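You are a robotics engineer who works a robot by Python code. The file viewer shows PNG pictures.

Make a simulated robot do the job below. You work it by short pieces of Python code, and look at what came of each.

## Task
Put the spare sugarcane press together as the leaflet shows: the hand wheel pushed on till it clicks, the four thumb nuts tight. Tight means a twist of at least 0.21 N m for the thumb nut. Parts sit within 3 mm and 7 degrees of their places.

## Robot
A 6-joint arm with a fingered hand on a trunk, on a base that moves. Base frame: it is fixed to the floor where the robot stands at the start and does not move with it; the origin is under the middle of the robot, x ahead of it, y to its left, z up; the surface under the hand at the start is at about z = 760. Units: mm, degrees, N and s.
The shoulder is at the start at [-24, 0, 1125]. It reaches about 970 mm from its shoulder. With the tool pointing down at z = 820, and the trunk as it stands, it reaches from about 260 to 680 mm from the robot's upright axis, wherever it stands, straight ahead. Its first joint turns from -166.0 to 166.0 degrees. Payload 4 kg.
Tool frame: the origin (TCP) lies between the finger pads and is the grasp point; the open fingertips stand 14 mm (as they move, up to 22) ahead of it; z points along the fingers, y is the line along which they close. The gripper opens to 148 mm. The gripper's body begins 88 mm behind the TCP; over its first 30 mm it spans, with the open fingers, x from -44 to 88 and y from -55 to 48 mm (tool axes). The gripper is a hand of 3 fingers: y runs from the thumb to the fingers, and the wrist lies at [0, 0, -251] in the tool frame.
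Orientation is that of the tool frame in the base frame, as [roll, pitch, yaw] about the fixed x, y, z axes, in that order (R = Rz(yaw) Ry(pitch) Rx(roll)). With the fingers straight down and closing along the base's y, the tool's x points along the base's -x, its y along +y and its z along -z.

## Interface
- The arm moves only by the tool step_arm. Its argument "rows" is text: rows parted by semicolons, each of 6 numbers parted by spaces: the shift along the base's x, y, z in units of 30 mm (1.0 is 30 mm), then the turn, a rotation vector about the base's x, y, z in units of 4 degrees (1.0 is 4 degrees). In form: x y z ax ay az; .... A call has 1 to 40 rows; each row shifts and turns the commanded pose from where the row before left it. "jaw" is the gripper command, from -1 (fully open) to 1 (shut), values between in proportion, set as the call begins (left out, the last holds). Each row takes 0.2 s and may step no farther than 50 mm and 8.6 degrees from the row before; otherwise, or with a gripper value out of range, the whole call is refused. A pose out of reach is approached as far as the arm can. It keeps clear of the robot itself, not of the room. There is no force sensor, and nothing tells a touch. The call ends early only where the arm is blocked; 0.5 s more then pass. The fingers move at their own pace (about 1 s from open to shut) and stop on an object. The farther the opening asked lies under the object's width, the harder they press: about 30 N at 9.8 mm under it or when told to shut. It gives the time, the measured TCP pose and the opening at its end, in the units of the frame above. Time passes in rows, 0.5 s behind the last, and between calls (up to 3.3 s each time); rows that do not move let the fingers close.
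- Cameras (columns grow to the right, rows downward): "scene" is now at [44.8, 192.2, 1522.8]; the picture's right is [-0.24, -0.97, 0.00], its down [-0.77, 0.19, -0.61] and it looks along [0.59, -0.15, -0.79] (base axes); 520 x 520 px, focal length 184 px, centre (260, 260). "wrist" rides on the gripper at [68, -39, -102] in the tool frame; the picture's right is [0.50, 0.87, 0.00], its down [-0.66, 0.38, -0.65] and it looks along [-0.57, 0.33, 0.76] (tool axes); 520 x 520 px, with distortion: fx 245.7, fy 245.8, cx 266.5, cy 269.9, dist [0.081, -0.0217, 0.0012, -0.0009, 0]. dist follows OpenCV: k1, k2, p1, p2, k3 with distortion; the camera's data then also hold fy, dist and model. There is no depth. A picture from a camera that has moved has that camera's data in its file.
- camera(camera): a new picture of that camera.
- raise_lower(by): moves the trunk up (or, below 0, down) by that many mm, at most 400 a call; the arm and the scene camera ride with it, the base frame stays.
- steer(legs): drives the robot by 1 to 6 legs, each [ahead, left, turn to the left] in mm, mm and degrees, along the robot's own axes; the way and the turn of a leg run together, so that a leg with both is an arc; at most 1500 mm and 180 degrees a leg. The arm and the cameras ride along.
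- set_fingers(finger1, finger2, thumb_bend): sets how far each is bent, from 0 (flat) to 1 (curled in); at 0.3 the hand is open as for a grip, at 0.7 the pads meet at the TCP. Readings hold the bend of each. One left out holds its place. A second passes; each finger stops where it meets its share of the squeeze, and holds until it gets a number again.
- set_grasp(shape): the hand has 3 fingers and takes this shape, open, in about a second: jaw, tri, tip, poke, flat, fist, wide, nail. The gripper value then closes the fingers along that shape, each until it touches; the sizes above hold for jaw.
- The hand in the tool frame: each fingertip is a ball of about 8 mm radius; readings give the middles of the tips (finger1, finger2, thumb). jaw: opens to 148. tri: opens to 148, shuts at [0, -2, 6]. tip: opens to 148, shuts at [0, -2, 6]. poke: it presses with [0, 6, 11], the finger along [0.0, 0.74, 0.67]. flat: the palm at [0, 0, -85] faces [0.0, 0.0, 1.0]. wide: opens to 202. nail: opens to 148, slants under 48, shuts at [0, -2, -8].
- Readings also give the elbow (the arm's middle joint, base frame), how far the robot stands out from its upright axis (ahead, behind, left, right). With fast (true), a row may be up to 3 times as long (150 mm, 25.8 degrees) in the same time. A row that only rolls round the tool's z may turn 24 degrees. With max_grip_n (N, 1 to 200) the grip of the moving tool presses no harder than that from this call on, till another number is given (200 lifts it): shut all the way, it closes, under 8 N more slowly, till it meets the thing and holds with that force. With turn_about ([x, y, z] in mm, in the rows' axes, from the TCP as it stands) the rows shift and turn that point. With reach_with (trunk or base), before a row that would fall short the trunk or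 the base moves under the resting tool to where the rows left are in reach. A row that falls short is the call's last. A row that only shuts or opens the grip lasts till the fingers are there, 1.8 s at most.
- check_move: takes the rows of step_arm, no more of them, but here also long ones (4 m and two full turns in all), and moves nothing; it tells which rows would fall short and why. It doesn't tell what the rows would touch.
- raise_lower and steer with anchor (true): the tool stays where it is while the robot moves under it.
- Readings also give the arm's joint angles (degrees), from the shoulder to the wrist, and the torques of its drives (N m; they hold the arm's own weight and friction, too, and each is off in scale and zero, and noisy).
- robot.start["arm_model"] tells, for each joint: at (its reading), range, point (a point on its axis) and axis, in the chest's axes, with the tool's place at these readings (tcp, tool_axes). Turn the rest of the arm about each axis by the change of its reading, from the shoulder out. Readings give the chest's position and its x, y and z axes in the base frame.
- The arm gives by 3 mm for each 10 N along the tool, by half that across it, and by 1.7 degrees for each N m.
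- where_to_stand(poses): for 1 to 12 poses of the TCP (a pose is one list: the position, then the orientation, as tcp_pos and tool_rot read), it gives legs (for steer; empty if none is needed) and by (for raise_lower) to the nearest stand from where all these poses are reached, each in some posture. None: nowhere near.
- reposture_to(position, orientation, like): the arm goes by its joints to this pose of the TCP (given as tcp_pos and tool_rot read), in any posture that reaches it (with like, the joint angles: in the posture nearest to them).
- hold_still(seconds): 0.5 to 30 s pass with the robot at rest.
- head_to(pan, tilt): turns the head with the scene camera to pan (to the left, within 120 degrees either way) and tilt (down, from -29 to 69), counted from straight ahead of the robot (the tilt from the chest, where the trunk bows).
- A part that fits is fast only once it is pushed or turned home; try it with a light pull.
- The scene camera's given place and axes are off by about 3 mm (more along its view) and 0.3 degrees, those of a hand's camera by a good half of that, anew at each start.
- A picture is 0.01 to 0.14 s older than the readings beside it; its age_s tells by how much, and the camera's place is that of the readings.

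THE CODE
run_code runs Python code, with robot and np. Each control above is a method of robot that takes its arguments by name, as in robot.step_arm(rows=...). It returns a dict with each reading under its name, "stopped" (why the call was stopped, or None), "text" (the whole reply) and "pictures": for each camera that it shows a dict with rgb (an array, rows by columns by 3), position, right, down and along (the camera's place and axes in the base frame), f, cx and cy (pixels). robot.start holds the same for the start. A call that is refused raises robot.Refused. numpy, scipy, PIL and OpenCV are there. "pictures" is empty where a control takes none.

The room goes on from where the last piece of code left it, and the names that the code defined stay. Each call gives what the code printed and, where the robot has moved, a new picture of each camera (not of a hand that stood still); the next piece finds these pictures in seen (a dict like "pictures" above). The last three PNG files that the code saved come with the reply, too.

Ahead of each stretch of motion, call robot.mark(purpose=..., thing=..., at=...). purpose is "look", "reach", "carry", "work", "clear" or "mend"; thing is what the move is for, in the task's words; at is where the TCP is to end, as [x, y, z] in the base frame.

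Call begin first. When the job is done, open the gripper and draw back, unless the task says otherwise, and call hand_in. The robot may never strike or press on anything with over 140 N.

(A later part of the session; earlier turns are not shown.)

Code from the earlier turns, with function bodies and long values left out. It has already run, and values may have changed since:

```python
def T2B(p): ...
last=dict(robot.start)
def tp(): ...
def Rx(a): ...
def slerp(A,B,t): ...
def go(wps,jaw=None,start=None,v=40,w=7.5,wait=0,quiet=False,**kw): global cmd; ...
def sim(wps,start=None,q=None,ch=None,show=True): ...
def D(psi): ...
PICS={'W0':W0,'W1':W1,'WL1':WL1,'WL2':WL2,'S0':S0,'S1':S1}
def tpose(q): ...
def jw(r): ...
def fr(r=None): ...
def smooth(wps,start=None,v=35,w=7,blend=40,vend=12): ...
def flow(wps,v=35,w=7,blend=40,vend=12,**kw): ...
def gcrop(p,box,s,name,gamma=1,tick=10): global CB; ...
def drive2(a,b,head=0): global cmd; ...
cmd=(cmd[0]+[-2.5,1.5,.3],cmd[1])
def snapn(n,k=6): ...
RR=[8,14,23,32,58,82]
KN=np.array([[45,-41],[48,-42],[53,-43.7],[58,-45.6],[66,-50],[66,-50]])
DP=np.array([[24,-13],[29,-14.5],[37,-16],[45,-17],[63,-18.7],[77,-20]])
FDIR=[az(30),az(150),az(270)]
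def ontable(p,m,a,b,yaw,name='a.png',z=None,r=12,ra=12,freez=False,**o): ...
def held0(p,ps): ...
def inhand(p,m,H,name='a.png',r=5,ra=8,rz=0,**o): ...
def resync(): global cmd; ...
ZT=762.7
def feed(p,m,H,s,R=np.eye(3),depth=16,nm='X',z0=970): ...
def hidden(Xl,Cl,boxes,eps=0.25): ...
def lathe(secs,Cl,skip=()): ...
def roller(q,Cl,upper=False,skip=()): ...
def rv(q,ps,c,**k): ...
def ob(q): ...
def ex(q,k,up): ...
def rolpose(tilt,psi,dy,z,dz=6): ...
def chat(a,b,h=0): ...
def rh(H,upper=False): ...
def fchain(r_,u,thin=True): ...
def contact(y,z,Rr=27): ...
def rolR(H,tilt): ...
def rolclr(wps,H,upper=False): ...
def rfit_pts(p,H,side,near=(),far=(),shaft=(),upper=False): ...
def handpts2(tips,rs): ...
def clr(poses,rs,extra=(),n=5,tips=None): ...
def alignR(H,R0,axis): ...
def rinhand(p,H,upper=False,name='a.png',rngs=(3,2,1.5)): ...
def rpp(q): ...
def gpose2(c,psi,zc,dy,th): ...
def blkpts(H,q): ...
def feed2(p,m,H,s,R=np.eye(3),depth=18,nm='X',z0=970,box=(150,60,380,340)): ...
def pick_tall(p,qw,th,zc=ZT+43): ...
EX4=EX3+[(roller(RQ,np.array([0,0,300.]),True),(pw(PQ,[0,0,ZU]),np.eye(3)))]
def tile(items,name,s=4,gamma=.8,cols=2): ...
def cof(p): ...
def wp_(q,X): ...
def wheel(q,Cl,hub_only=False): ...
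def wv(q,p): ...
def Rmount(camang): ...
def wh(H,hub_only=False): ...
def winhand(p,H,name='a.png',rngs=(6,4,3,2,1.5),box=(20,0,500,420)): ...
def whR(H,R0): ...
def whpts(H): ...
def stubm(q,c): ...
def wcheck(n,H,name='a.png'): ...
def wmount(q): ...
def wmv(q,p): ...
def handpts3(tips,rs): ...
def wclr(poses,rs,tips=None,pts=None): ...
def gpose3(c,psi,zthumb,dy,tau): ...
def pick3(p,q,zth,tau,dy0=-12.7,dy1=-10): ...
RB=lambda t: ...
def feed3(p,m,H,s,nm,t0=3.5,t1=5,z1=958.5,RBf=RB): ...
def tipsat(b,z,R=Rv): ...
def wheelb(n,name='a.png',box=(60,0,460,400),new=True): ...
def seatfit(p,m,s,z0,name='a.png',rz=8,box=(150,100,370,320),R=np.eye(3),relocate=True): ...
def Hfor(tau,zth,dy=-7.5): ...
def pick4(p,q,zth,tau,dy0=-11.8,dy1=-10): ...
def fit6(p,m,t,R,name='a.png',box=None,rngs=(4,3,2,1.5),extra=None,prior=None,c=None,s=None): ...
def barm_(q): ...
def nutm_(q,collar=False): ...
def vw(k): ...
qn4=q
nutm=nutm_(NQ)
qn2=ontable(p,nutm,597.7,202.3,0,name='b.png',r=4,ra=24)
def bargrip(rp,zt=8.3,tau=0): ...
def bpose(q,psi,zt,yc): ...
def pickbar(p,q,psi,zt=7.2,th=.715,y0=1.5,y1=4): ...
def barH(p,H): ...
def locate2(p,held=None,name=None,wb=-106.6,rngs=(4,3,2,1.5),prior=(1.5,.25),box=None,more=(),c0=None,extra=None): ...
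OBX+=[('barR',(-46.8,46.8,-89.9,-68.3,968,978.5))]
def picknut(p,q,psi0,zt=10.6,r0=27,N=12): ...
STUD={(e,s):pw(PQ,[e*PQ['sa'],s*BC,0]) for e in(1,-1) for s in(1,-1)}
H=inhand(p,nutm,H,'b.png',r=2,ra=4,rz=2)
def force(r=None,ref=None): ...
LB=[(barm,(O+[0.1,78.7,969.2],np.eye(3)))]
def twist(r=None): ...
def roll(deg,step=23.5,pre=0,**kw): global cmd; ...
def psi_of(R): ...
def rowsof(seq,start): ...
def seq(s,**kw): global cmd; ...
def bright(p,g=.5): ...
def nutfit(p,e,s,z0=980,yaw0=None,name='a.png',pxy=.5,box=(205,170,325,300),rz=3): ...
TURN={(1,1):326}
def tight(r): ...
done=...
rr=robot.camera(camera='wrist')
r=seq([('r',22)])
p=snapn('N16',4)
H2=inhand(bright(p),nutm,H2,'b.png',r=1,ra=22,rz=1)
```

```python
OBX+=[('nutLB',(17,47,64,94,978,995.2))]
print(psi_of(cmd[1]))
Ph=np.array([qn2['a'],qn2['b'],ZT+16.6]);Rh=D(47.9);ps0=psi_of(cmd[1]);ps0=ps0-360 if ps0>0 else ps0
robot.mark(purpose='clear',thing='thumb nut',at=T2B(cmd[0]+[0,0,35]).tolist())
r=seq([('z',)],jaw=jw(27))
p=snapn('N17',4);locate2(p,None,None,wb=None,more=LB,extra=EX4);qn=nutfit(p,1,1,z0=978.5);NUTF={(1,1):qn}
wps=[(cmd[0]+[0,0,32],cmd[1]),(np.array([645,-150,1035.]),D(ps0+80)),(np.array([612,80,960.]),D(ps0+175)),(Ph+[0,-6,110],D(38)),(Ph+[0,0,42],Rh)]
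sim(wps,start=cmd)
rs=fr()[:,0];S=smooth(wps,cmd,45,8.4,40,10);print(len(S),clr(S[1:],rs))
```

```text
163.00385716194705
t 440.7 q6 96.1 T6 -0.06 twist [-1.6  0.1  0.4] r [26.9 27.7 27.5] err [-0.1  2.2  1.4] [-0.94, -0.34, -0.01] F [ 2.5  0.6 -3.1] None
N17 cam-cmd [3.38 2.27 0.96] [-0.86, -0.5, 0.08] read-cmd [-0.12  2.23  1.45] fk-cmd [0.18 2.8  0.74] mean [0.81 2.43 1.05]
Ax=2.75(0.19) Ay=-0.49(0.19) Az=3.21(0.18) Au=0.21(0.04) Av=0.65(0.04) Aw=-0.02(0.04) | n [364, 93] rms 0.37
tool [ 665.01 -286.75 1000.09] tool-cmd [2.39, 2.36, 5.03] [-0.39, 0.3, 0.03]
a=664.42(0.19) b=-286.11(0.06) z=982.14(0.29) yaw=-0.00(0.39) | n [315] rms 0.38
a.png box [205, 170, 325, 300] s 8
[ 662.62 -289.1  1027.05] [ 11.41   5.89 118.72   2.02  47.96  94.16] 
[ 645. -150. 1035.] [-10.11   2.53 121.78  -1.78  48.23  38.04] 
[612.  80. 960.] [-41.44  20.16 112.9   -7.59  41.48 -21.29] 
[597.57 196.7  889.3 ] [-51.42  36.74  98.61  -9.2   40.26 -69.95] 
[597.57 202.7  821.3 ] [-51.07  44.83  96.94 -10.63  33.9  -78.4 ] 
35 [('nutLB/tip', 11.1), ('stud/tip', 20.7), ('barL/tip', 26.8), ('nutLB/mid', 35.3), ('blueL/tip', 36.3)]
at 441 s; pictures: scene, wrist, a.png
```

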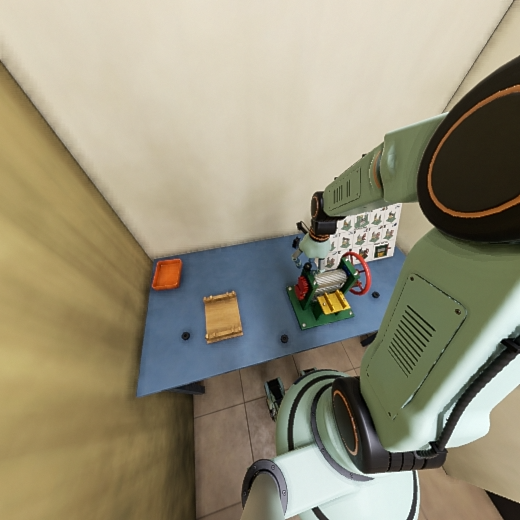

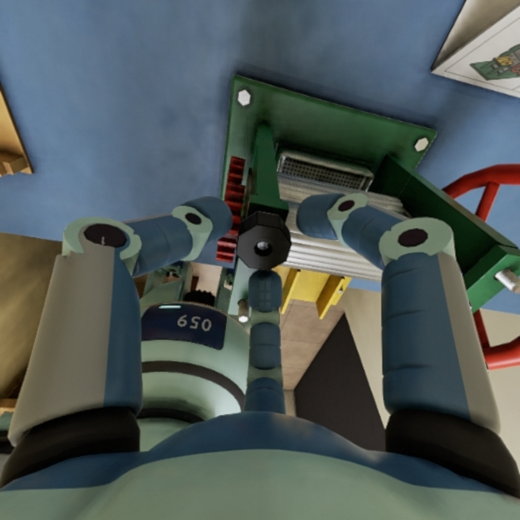

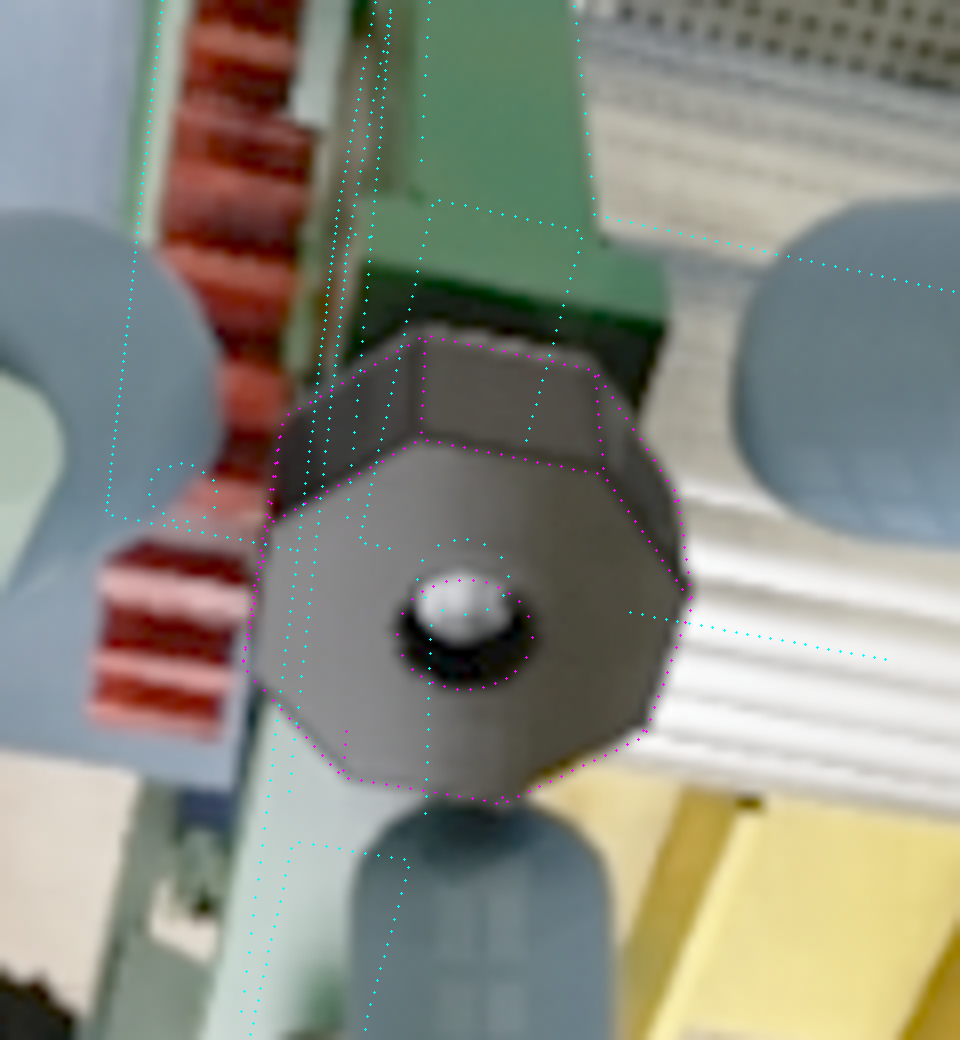

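```python
robot.mark(purpose='reach',thing='thumb nut',at=T2B(Ph).tolist())
r=go(S,start=cmd,w=8.6)
p=snapn('N18',4);q=ontable(p,nutm,qn2['a'],qn2['b'],qn2['yaw'],r=5,ra=10)
```

```text
t 448.2 tcpT [598.39 204.78 821.4 ] rotT [ 179.1   -0.7 -132.3] w 38.1 J [-50.5, 45.3, 0.0, 95.6, -8.2, 35.2, -80.9] base [ 287.61 -211.99] 16.7 chest [ 234.79 -212.32 1129.5 ] [-275.0, 42.0]
  err [0.81 2.08 0.1 ] [ 0.09  1.14 -0.21]
N18 cam-cmd [3.23 1.83 0.07] [0.09, 1.28, -0.06] read-cmd [0.81 2.08 0.1 ] fk-cmd [2.17 1.87 0.45] mean [1.74 1.93 0.21]
a=597.93(0.05) b=203.11(0.06) yaw=2.39(0.60) | n [272] rms 0.24
a.png box [229, 165, 299, 240] s 8
at 448 s; pictures: scene, wrist, a.png
```

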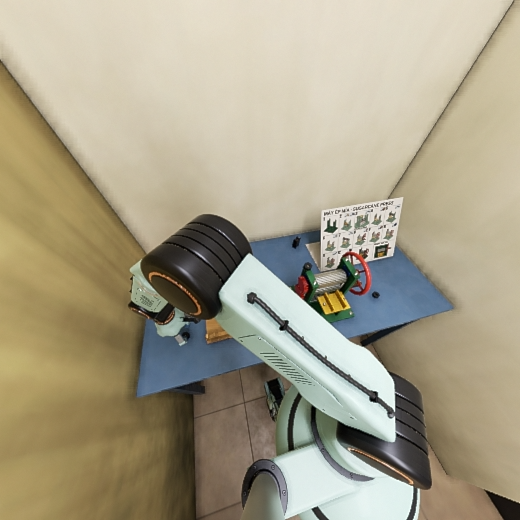

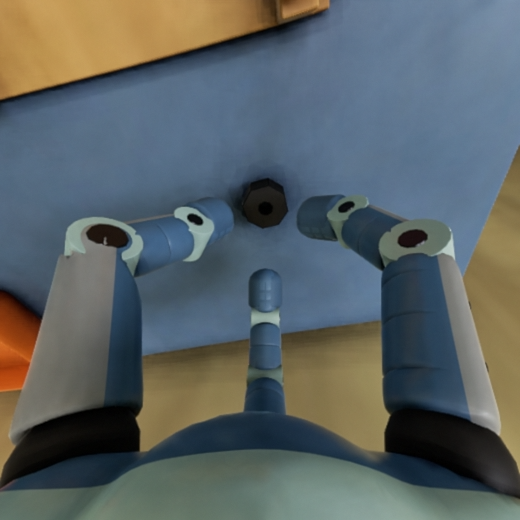

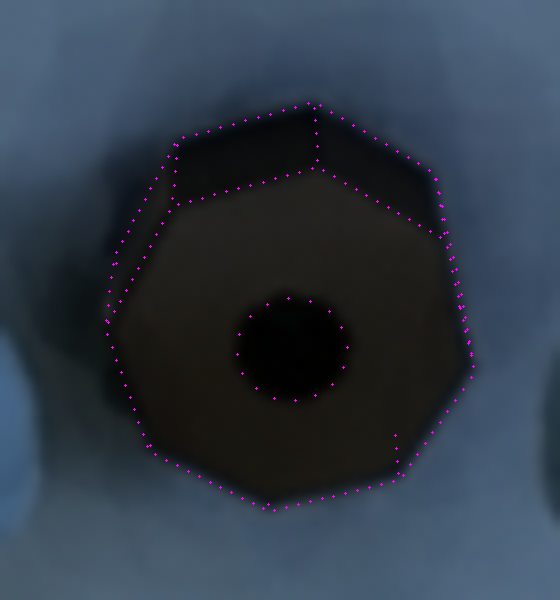

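```python
picknut(p,q,48)
p=snapn('N19');H0=held0(p,tpose(q));print(H0[0]);H=inhand(bright(p),nutm,H0,None,r=2,ra=6,rz=2)
assert 24<last['grip_width']<29
tips=np.array(last['fingertips']);rs=fr()[:,0]
Rt=D(63);Pt=STUD[-1,1]+[-1.7,-3.0,1017]
wps=[(cmd[0]+[0,0,75],cmd[1]),(np.array([600,-60,1010.]),slerp(cmd[1],Rt,.7)),(Pt+[0,24,22],Rt),(Pt+[0,0,6],Rt),(Pt,Rt)]
sim(wps,start=cmd)
S=smooth(wps,cmd,45,7,45,8);c1=clr(S,rs,tips=tips);print(len(S),c1)
robot.mark(purpose='carry',thing='thumb nut',at=T2B(Pt-[0,0,20]).tolist())
r=go(S,start=cmd,w=8.6);print(r['fingertips']);free=last
p=snapn('N20');H=inhand(p,nutm,H,'b.png',r=2,ra=4,rz=2)
locate2(p,(nutm,H),'a.png',wb=None,more=LB,extra=EX4+[(nutm,(STUD[1,1]+[0,0,978.4],np.eye(3)))],box=(100,100,410,300))
```

```text
psi 47.38900238388577
t 449.5 tcpT [595.36 202.35 779.2 ] rotT [ 179.7   -0.3 -132.7] w 38.1 J [-50.6, 49.9, 0.0, 95.4, -11.0, 30.6, -77.6] base [ 287.61 -211.99] 16.7 chest [ 234.72 -212.2  1129.5 ] [-275.0, 42.0]
  err [-0.84  1.17  0.11] [ 0.04  1.32 -0.13]
[[23.2, 14.3, 5.7], [-24.0, 13.8, 6.0], [0.2, -27.5, 5.3]]
[0.64, 0.63, 0.64] [[17.1, 10.3, 4.8], [-17.9, 10.6, 5.2], [0.1, -18.4, 6.4]] 25.0 450.6
N19 cam-cmd [1.24 2.02 1.49] [0.05, 1.23, -0.02] read-cmd [-0.84  1.17  0.21] fk-cmd [0.23 1.89 0.59] mean [-0.12  1.69  0.76]
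[-1.43 -1.2  17.16]
x=-1.05(0.38) y=0.43(0.35) z=17.26(0.55) u=0.15(1.06) v=-0.29(0.89) w=2.36(0.81) | n [75] rms 0.19
H [-1.05  0.43 17.26] [-0.   -0.31 45.39]
[596.2  201.18 854.09] [-51.8   40.69  98.47 -11.41  36.16 -76.86] 
[ 600.  -60. 1010.] [ -26.08    3.32  126.77   -5.05   42.94 -118.93] 
[ 598.73 -264.86 1039.  ] [   9.47   -4.23  129.65    1.71   47.11 -163.72] 
[ 598.73 -288.86 1023.  ] [  13.63   -1.82  130.12    2.57   44.34 -168.52] 
[ 598.73 -288.86 1017.  ] [  13.6    -1.15  130.55    2.61   43.25 -168.56] 
20 [('stud/tip', 14.0), ('barL/tip', 23.6), ('nutLB/tip', 26.6), ('nutLB/mid', 32.0), ('blueL/tip', 33.1)]
t 455.1 tcpT [ 600.39 -287.56 1017.2 ] rotT [ 179.    -0.8 -117.1] w 24.5 J [12.9, -0.4, 0.0, 129.4, 1.7, 44.7, -167.0] base [ 287.61 -211.99] 16.7 chest [ 234.72 -212.2  1129.5 ] [-275.0, 42.0]
  err [1.66 1.31 0.2 ] [-0.26  1.25 -0.11]
[[16.3, 9.3, 4.8], [-19.2, 10.6, 4.8], [0.1, -18.4, 6.4]]
N20 cam-cmd [3.55 1.15 0.42] [-0.27, 1.08, -0.05] read-cmd [1.66 1.31 0.2 ] fk-cmd [1.89 1.37 0.76] mean [2.03 1.28 0.46]
x=-0.94(0.49) y=-0.32(0.36) z=16.60(0.58) u=0.08(1.10) v=1.21(0.83) w=0.01(0.93) | n [72] rms 0.22
b.png box [213, 193, 310, 291] s 8
H [-0.94 -0.32 16.6 ] [ 0.58  0.8  47.39]
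Ax=1.18(0.37) Ay=1.38(0.29) Az=0.23(0.30) Au=-0.20(0.07) Av=0.53(0.06) Aw=-0.25(0.10) | n [185, 95] rms 0.31
tool [ 601.32 -286.56 1017.46] tool-cmd [2.59, 2.31, 0.46] [-0.39, 1.29, -0.29]
held rel press [-30.74, 79.01, 1000.85] [-0.86, 1.83, 15.39]
a.png box [100, 100, 410, 300] s 3.87
at 455 s; pictures: scene, wrist, b.png, a.png
```

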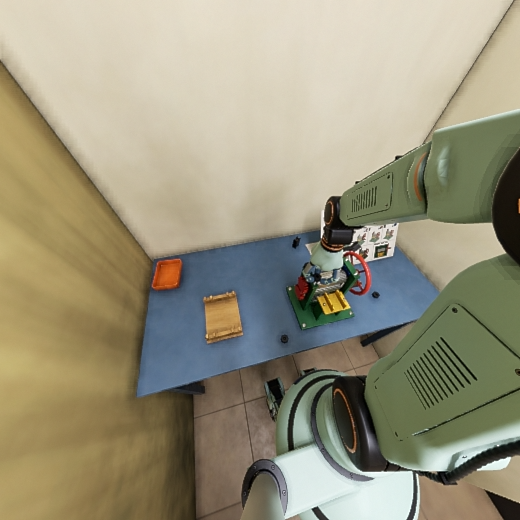

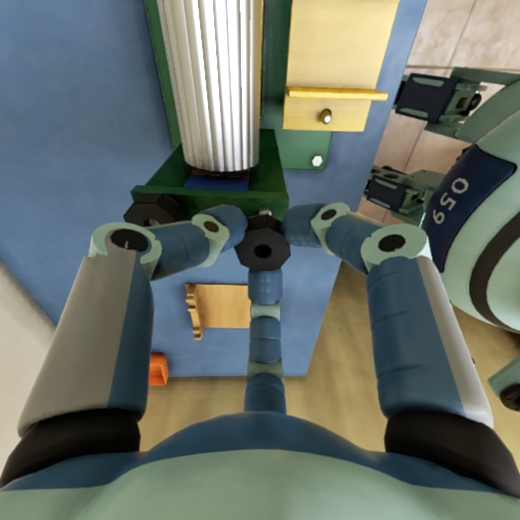

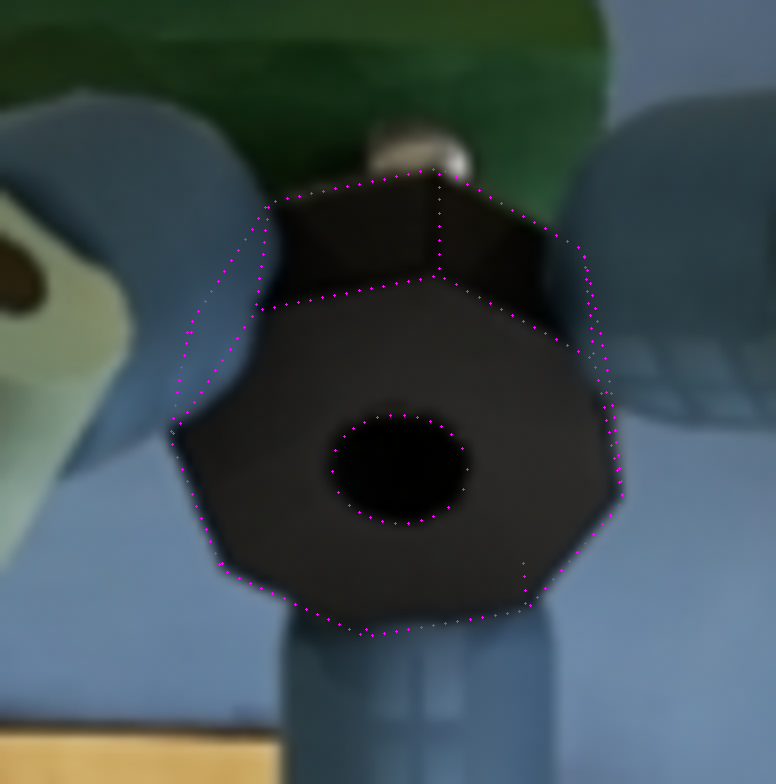

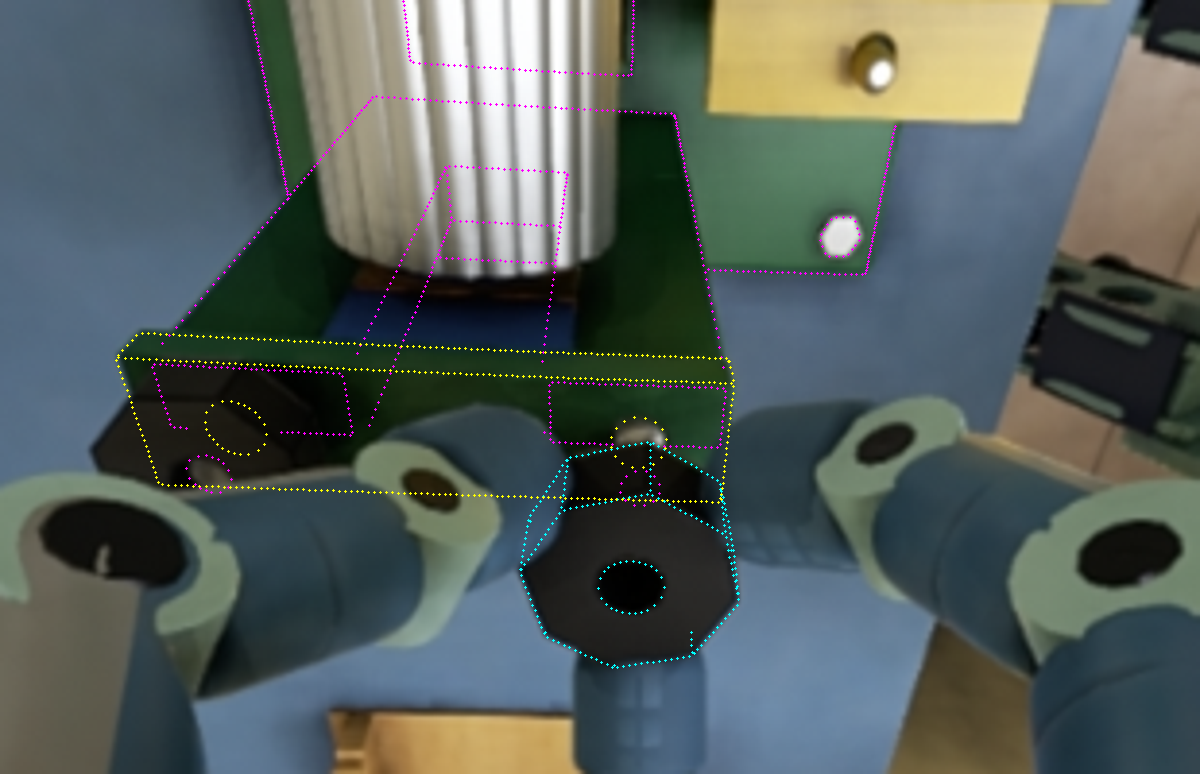

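```python
P0=cmd[0]+[-1.0,-.3,0]
r=seq([(P0-[0,0,6],cmd[1],3),(P0-[0,0,12.5],cmd[1],2.2)]);print(r['fingertips'])
if force(r,free)[2]<4 and tp()[0][2]-cmd[0][2]<2.2:
    r=seq([(np.r_[P0[:2],995.5],cmd[1],2.3)]);print(r['fingertips'])
p=snapn('N21',4);locate2(p,(nutm,H),'a.png',wb=None,more=LB,extra=EX4+[(nutm,(STUD[1,1]+[0,0,978.4],np.eye(3)))],box=(100,100,410,300))
```

```text
t 456.7 q6 -167.0 T6 -0.05 twist [-0.3  1.1  0.3] r [18.8 21.9 18.4] err [0.6 3.1 0.6] [-0.26, 1.25, -0.11] F [-0.4 -1.2 -0.2] None
[[16.3, 9.3, 4.8], [-19.2, 10.6, 4.8], [0.1, -18.4, 6.4]]
t 457.7 q6 -167.0 T6 0.03 twist [-0.3  1.1  0.3] r [18.8 21.9 18.4] err [1.1 1.8 2.7] [-0.3, 1.17, -0.11] F [-0.4 -1.2  4.9] None
[[16.3, 9.3, 4.8], [-19.2, 10.6, 4.8], [0.1, -18.4, 6.4]]
N21 cam-cmd [2.61 2.35 2.96] [-0.39, 1.06, -0.06] read-cmd [1.13 1.75 2.7 ] fk-cmd [0.67 2.23 3.68] mean [1.14 2.11 3.11]
Ax=1.38(0.41) Ay=0.83(0.30) Az=0.99(0.30) Au=-0.11(0.07) Av=0.33(0.08) Aw=-0.00(0.09) | n [118, 92] rms 0.29
tool [ 599.66 -286.42  999.49] tool-cmd [1.93, 2.74, 3.99] [-0.38, 1.08, -0.04]
held rel press [-32.35, 79.15, 982.87] [-0.91, 1.62, 15.63]
a.png box [100, 100, 410, 300] s 3.87
at 458 s; pictures: scene, wrist, a.png
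```

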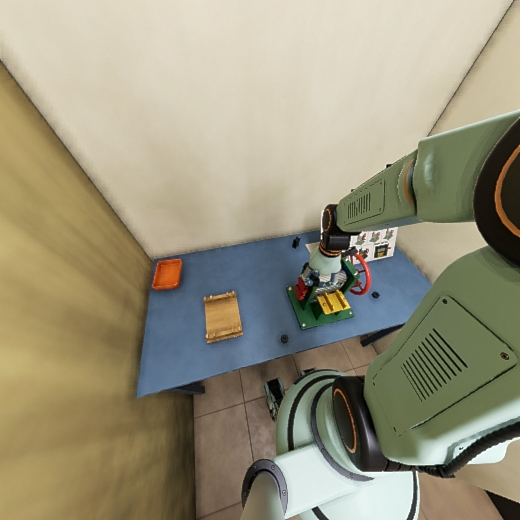

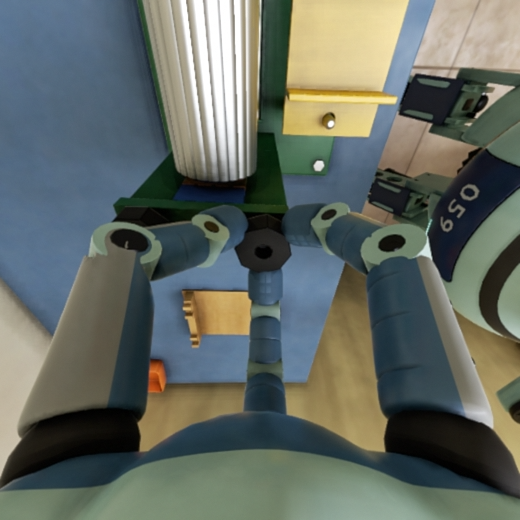

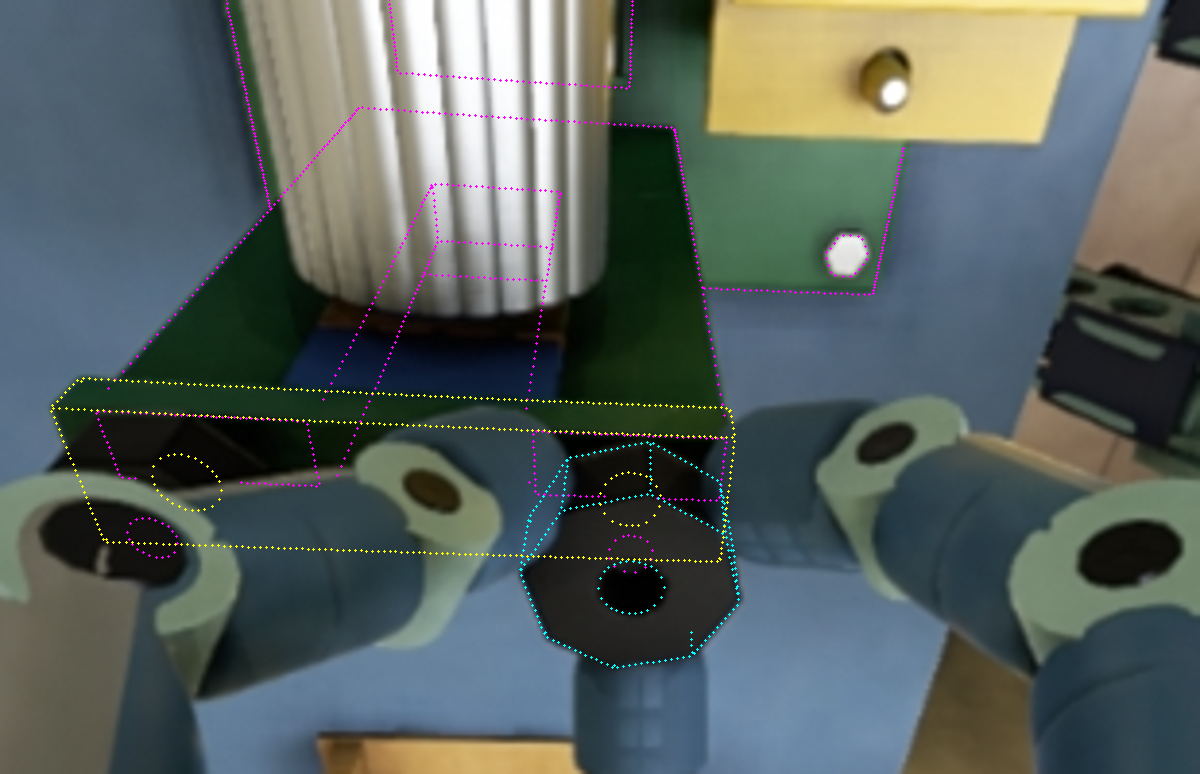

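```python
robot.mark(purpose='work',thing='thumb nut',at=T2B(cmd[0]).tolist())
r=seq([('r',334)]);TURN[-1,1]=334
for k in range(2):
    assert not tight(r) and not r['stopped']
    r=seq([('z',),('r',-315)],jaw=jw(26))
    r=seq([('z',),('r',315)],jaw=1);TURN[-1,1]+=315
p=snapn('N22',4);H2=inhand(bright(p),nutm,H,'b.png',r=1,ra=22,rz=3);print(TURN)
```

```text
t 461.2 q6 167.9 T6 -0.05 twist [-0.3  4.2 -0.6] r [18.8 20.2 19.6] err [0.5 1.  2.5] [-0.79, 0.72, -0.2] F [ 0.5 -1.5  2.1] None
t 465.7 q6 -148.8 T6 -0.15 twist [ 1.  -0.   1.6] r [25.7 26.  25.7] err [2.3 1.6 1.8] [0.09, 1.2, -0.21] F [ 1.4  1.1 -3. ] None
t 469.8 q6 168.2 T6 -0.04 twist [1.5 3.2 0.3] r [19.1 19.9 18.6] err [0.8 1.2 0.2] [-0.68, 0.91, -0.31] F [ 3.4 -0.2 -5.9] None
t 473.9 q6 -149.0 T6 -0.04 twist [ 0.5 -0.2  0.5] r [26.  27.2 25.2] err [1.6 2.1 0.2] [0.09, 1.06, 0.1] F [ 0.7 -0.2 -0.4] None
t 478.5 q6 167.4 T6 -0.07 twist [-1.8  3.2 -0.9] r [18.4 19.3 20.2] err [-0.1  1.3 -1.1] [-0.58, 0.91, -0.4] F [  2.    1.8 -10.3] None
N22 cam-cmd [1.75 2.13 0.46] [-0.66, 0.8, -0.17] read-cmd [-0.05  1.27 -1.1 ] fk-cmd [1.01 1.76 0.49] mean [ 0.57  1.72 -0.05]
x=0.27(0.45) y=-1.67(0.31) z=14.18(0.55) u=2.08(0.97) v=1.09(0.79) w=-0.22(0.76) | n [71] rms 0.26
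b.png box [212, 193, 310, 292] s 8
H [ 0.27 -1.67 14.18] [ 3.    0.96 47.18]
{(1, 1): 1161, (-1, 1): 964}
at 479 s; pictures: scene, wrist, b.png
```

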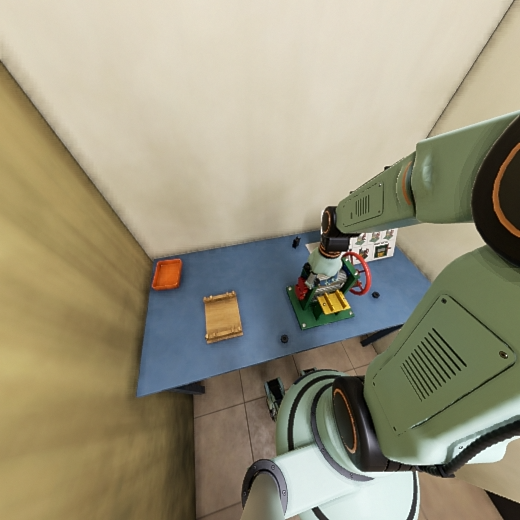

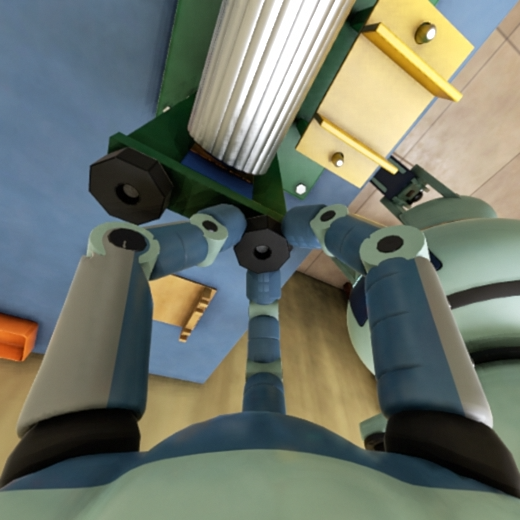

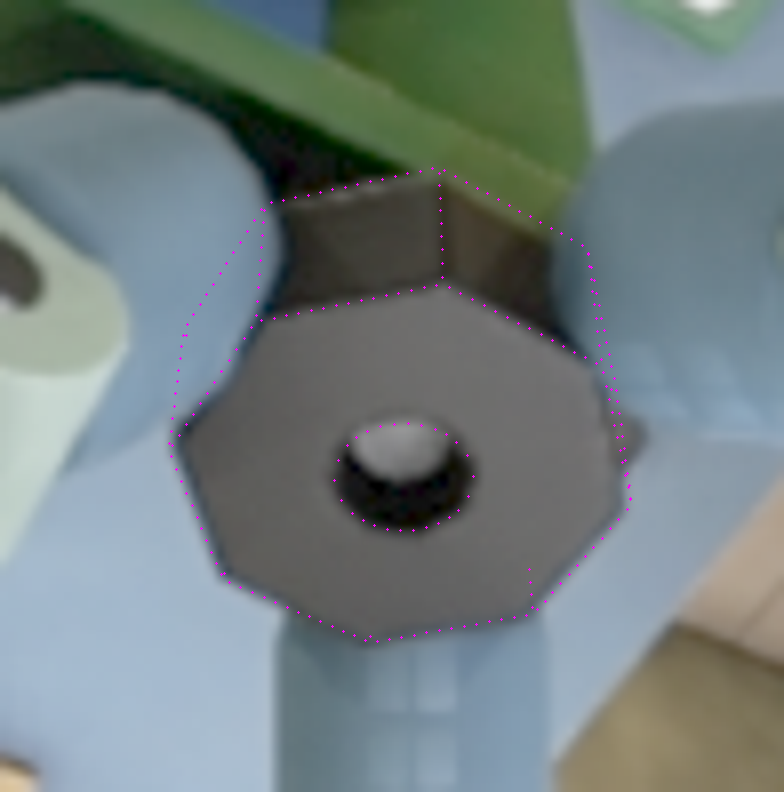

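```python
r=seq([('z',),('r',-270)],jaw=jw(26))
r=seq([('z',),('r',120)],jaw=1);done=120
T=lambda r:r['joint torques'][-1]+.05
while T(r)<.33 and done<262:
    d=40 if T(r)<.12 else 22;d=min(d,270-done)
    r=seq([('r',d)]);done+=d
TURN[-1,1]+=done;print(TURN)
p=snapn('N23',4);H2=inhand(bright(p),nutm,H,'b.png',r=2,ra=22,rz=3)
```

```text
t 482.8 q6 -105.9 T6 -0.07 twist [ 0.7 -0.6 -0.5] r [25.2 26.4 25.3] err [1.5 1.5 1.6] [1.11, 0.48, -0.3] F [ 2.1 -1.5 -1.1] None
t 485.3 q6 15.5 T6 -0.01 twist [-3.9 -1.2  0.6] r [20.5 19.3 18.8] err [1.7 3.  0.6] [0.07, -0.86, -0.4] F [ 1.9  3.4 -3.2] None
t 486.3 q6 56.5 T6 0.01 twist [-4.7 -1.2  0.6] r [20.4 19.3 19. ] err [2.1 2.8 0.5] [-0.53, -0.92, -0.1] F [ 2.1  1.8 -4.4] None
t 487.2 q6 97.6 T6 0.27 twist [-14.4   2.4   0.6] r [20.8 18.2 19. ] err [-1.1  4.2 -0.3] [-0.93, -0.18, 0.3] F [-0.8  6.9 -2.8] None
t 487.9 q6 120.4 T6 0.2 twist [-11.9  -3.2   2.2] r [18.6 20.1 18.1] err [3.8 3.7 0.7] [-1.28, 0.23, 0.29] F [ 3.2  3.2 -0.2] None
t 488.6 q6 141.4 T6 0.47 twist [-19.5 -14.6   2.2] r [18.7 21.2 18.1] err [ 3.1  2.9 -0.3] [-0.84, 0.6, 0.6] F [ 5.6  1.9 -2. ] None
{(1, 1): 1161, (-1, 1): 1208}
N23 cam-cmd [5.03 3.88 2.41] [-0.77, 0.44, 0.64] read-cmd [ 3.06  2.95 -0.3 ] fk-cmd [2.82 2.29 1.5 ] mean [3.3  3.04 1.2 ]
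x=0.31(0.93) y=0.36(0.35) z=16.18(1.09) u=3.51(1.65) v=-0.48(1.43) w=-3.44(1.43) | n [49] rms 0.19
b.png box [217, 192, 315, 291] s 8
H [ 0.31  0.36 16.18] [ 3.81 -0.98 37.97]
at 489 s; pictures: scene, wrist, b.png
```

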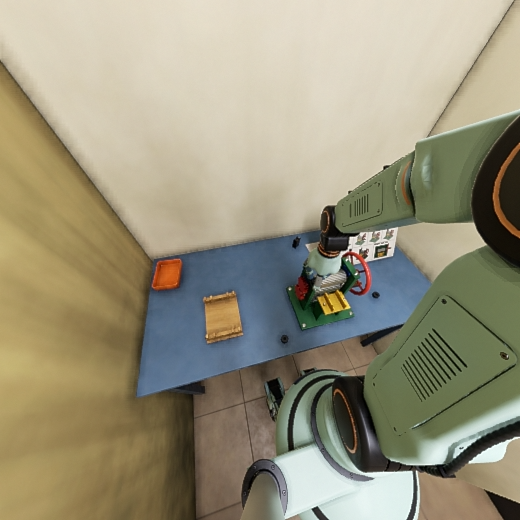

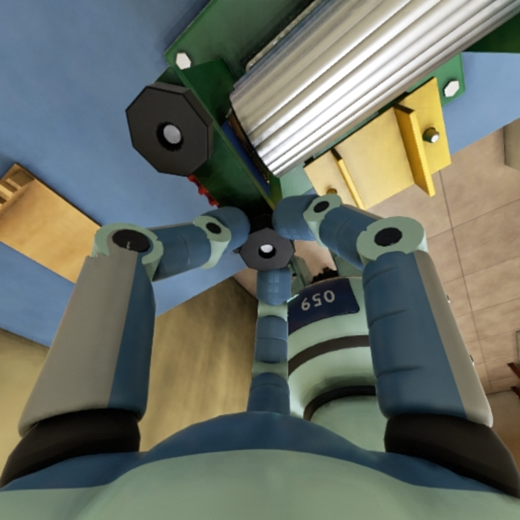

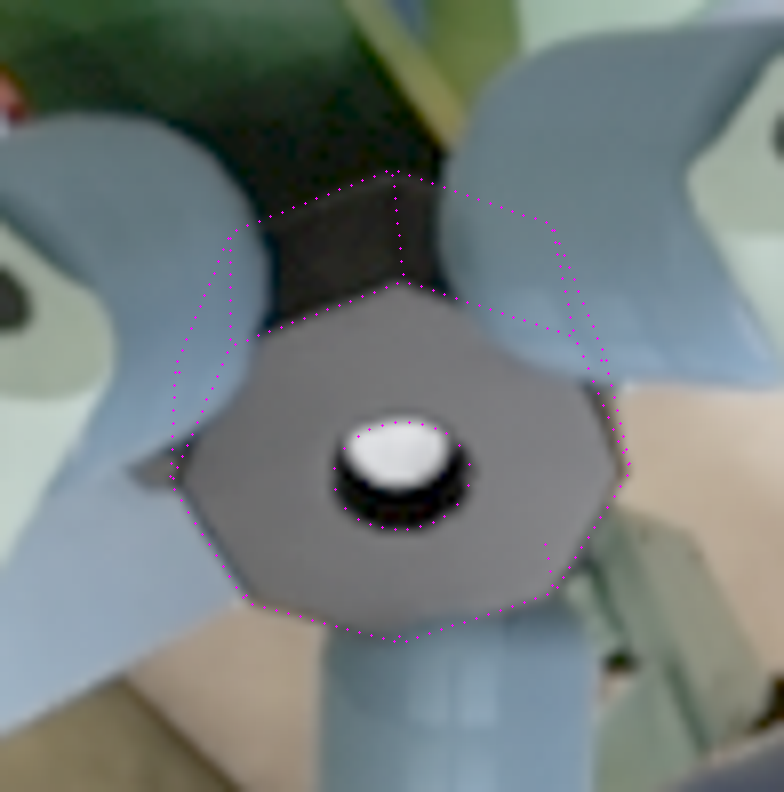

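```python
OBX+=[('nutLF',(-47,-17,64,94,978,995.2))]
def fingerpts(r_,wide=0):
    """one finger as boxes: returns local points (radial, lateral, tool z, radius)"""
    kn=[np.interp(r_,RR,KN[:,i]) for i in (0,1)];dp=[np.interp(r_,RR,DP[:,i]) for i in (0,1)]
    ch=[(r_+1,6,8.3,1.5),(dp[0],dp[1],8.5,2.5),(kn[0],kn[1],10,3)];out=[]
    for i in range(2):
        for t in np.linspace(0,1,9):
            c=np.array(ch[i])*(1-t)+np.array(ch[i+1])*t
            for s in(-1,1): out.append([c[0],s*c[3],c[1],c[2]])
    return np.array(out)
def hand3(rs):
    out=[]
    for r_,u in zip(rs,FDIR):
        f=fingerpts(r_);v=np.array([-u[1],u[0],0]);out.append(np.c_[f[:,:1]*u+f[:,1:2]*v+f[:,2:3]*[0,0,1],f[:,3],np.zeros(len(f))])
    return np.concatenate(out)
for e in (1,-1):
  for r_,z,lean in ((19.5,997,0),(24,997,0),(19.5,997,6),(24,997,6),(9.5,1009,0),(12,1009,0)):
    hp_=hand3([r_]*3);row=[]
    for psi in range(-220,-139,5):
        R=Rx(-lean)@D(psi);P=STUD[e,-1]+[0,0,z-6]-R@[0,0,6];row.append(wclr([(P,R)],None,pts=hp_)[0])
    print(e,r_,lean,row)
print(list(range(-220,-139,5)))
for k in ['D4','D5','E4','E5','F18']:
    pp=PICS[k];tt=np.array(pp['rd']['fingertips']);rr=np.linalg.norm(tt[:,:2],axis=1);print(k,wclr([pp['loc']],None,pts=hand3(rr))[0])
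```

```text
1 19.5 0 [-4.4, -3.3, -2.1, -0.6, 0.8, 2.3, 4.0, 4.1, 1.9, -0.1, -1.8, -3.5, -4.8, -5.8, -6.6, -7.2, -7.5]
1 24 0 [-7.4, -6.2, -4.7, -3.1, -1.5, 0.3, 2.1, 2.6, 0.1, -2.2, -4.2, -6.0, -7.5, -8.8, -9.7, -10.3, -10.9]
1 19.5 6 [-2.5, -1.6, -0.5, 0.8, 2.0, 3.4, 4.8, 6.3, 4.2, 2.3, 0.6, -0.9, -2.2, -3.2, -4.0, -4.6, -5.0]
1 24 6 [-5.7, -4.6, -3.4, -1.9, -0.5, 1.1, 2.7, 4.5, 2.3, 0.1, -1.8, -3.5, -5.0, -6.3, -7.2, -7.8, -8.4]
1 9.5 0 [7.9, 8.5, 9.2, 9.9, 10.7, 11.5, 12.3, 11.8, 10.7, 9.7, 8.8, 8.0, 7.3, 6.9, 6.5, 6.3, 6.2]
1 12 0 [6.4, 7.0, 7.8, 8.6, 9.4, 10.3, 11.2, 10.9, 9.6, 8.5, 7.5, 6.6, 5.9, 5.3, 4.9, 4.7, 4.6]
-1 19.5 0 [-7.4, -7.1, -6.5, -5.8, -4.7, -3.4, -1.8, 0.0, 2.0, 4.2, 4.1, 2.5, 0.9, -0.5, -1.9, -3.2, -4.3]
-1 24 0 [-10.8, -10.2, -9.6, -8.7, -7.4, -5.9, -4.1, -2.1, 0.2, 2.7, 2.3, 0.4, -1.4, -3.0, -4.6, -6.0, -7.3]
-1 19.5 6 [-4.9, -4.5, -3.9, -3.1, -2.1, -0.8, 0.7, 2.4, 4.3, 6.4, 5.0, 3.5, 2.1, 0.9, -0.4, -1.5, -2.4]
-1 24 6 [-8.3, -7.7, -7.1, -6.2, -4.9, -3.4, -1.7, 0.2, 2.4, 4.6, 2.9, 1.2, -0.4, -1.8, -3.2, -4.5, -5.6]
-1 9.5 0 [6.3, 6.4, 6.6, 7.0, 7.4, 8.1, 8.9, 9.8, 10.8, 11.9, 12.4, 11.6, 10.8, 10.0, 9.3, 8.6, 8.0]
-1 12 0 [4.7, 4.8, 5.0, 5.4, 6.0, 6.7, 7.6, 8.6, 9.7, 11.0, 11.4, 10.4, 9.5, 8.7, 7.9, 7.2, 6.5]
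[-220, -215, -210, -205, -200, -195, -190, -185, -180, -175, -170, -165, -160, -155, -150, -145, -140]
D4 -0.1
D5 -1.1
E4 2.2
E5 1.1
F18 5.0
at 489 s; pictures: none, as the robot has not moved
```

```python
robot.mark(purpose='clear',thing='thumb nut',at=T2B(cmd[0]+[0,0,55]).tolist())
r=seq([('z',)],jaw=jw(27))
p=snapn('N24',4);gcrop(bright(p),(100,60,330,300),4,'a.png')
ps0=psi_of(cmd[1]);ps0=ps0-360 if ps0>0 else ps0;print(ps0)
wps=[(cmd[0]+[0,0,25],cmd[1]),(np.array([590,-325,1052.]),D(ps0+25))]
r=flow(wps,v=30,w=8,blend=15,vend=10)
Ph=np.array([qn4['a'],qn4['b'],ZT+16.6]);Rh=D(-197.5)
robot.mark(purpose='reach',thing='thumb nut',at=T2B(Ph).tolist())
drive2(290,-432);resync()
wps=[(np.array([578,-635,1010.]),slerp(cmd[1],Rh,.6)),(Ph+[0,0,110],Rh),(Ph+[0,0,42],Rh)]
sim(wps,start=cmd);rs=fr()[:,0];S=smooth(wps,cmd,40,8,40,10);print(len(S),clr(S,rs),wclr(S+[(Ph,Rh)],rs))
```

```text
t 489.6 q6 142.1 T6 -0.01 twist [-1.4 -3.6 -0.2] r [27.  27.5 28. ] err [0.8 2.6 0.7] [-0.96, 0.66, -0.31] F [ 0.  -1.  -0.4] None
N24 cam-cmd [3.93 2.63 1.2 ] [-0.73, 0.6, -0.06] read-cmd [0.76 2.59 0.7 ] fk-cmd [ 1.13  2.11 -0.28] mean [1.61 2.45 0.54]
-244.99999999999997
t 491.6 tcpT [ 591.2 -322.7 1054.4] rotT [179.2  -0.8 -39.8] w 39.6 J [19.2, -4.7, 0.0, 127.7, 2.0, 49.4, 109.4] base [ 287.61 -211.99] 16.7 chest [ 234.84 -212.86 1128.5 ] [-275.0, 42.0]
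  err [1.2 2.3 2.4] [-1.13 -0.1   0.19]
t 494.5 tcpT [ 593.61 -537.76 1052.6 ] rotT [179.2  -0.8 -39.8] w 39.6 J [19.1, -4.7, 0.0, 127.7, 1.9, 49.4, 109.5] base [ 288.62 -427.88] 16.5 chest [ 237.8  -428.82 1128.8 ] [-275.0, 42.0]
  err [2.43 2.66 0.6 ] fk [3.22 2.24 0.5 ] h -0.08
[ 578. -635. 1010.] [ 35.34   4.52 125.77   6.35  43.67  76.68] 
[ 577.22 -629.45  889.3 ] [ 33.25  19.9  130.89  10.59  23.19  64.65] 
[ 577.22 -629.45  821.3 ] [ 32.5   30.65 130.25  17.94  13.3   57.66] 
12 [('stud/tip', 83.1), ('barR/tip', 86.0), ('stud/mid', 90.1), ('blueR/tip', 93.5), ('barR/mid', 95.6)] (25.7, 'prox', [-39.0, -214.0, 831.0])
at 494 s; pictures: scene, wrist, a.png
```

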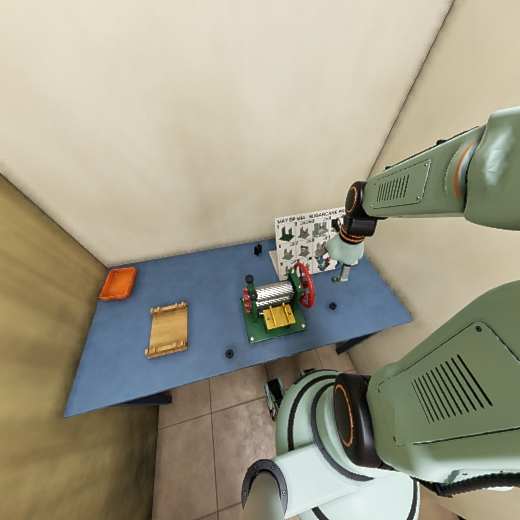

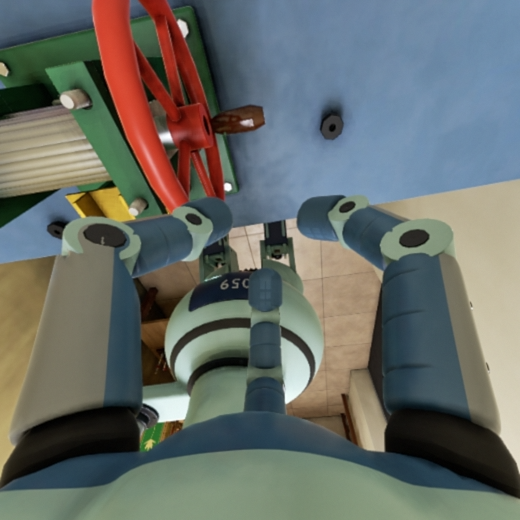

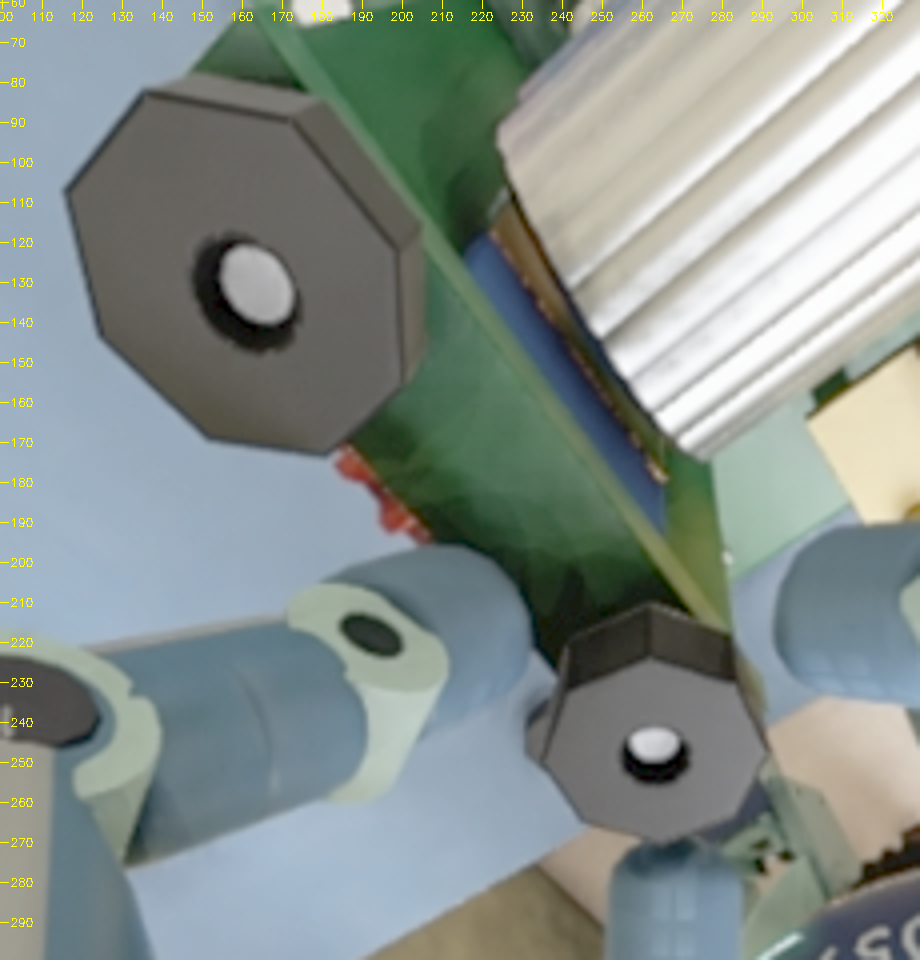

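```python
PICS['N25']=snapn('N25',3)
r=go(S,start=cmd,w=8.6)
p=snapn('N26',4);q=ontable(p,nutm,qn4['a'],qn4['b'],qn4['yaw'],r=6,ra=10)
```

```text
N25 cam-cmd [1.78 0.79 2.18] [-1.03, -0.15, 0.26] read-cmd [-0.03  0.57 -0.29] fk-cmd [ 0.76  0.15 -0.39] mean [0.5 0.5 0.5]
t 497.3 tcpT [ 576.88 -629.    822.5 ] rotT [179.2  -0.8 -17.5] w 39.5 J [32.1, 30.4, 0.0, 130.8, 17.1, 11.8, 58.9] base [ 288.68 -428.01] 16.5 chest [ 237.83 -428.73 1128.8 ] [-275.0, 42.0]
  err [-0.34  0.45  1.2 ] [-1.   -0.52 -0.01]
N26 cam-cmd [1.39 0.61 1.61] [-1.0, -0.6, 0.0] read-cmd [-0.34  0.45  1.2 ] fk-cmd [ 1.56 -0.79  0.43] mean [0.54 0.09 1.08]
a=577.93(0.06) b=-629.40(0.06) yaw=-17.63(0.73) | n [247] rms 0.26
a.png box [228, 167, 298, 241] s 8
at 497 s; pictures: scene, wrist, a.png
```

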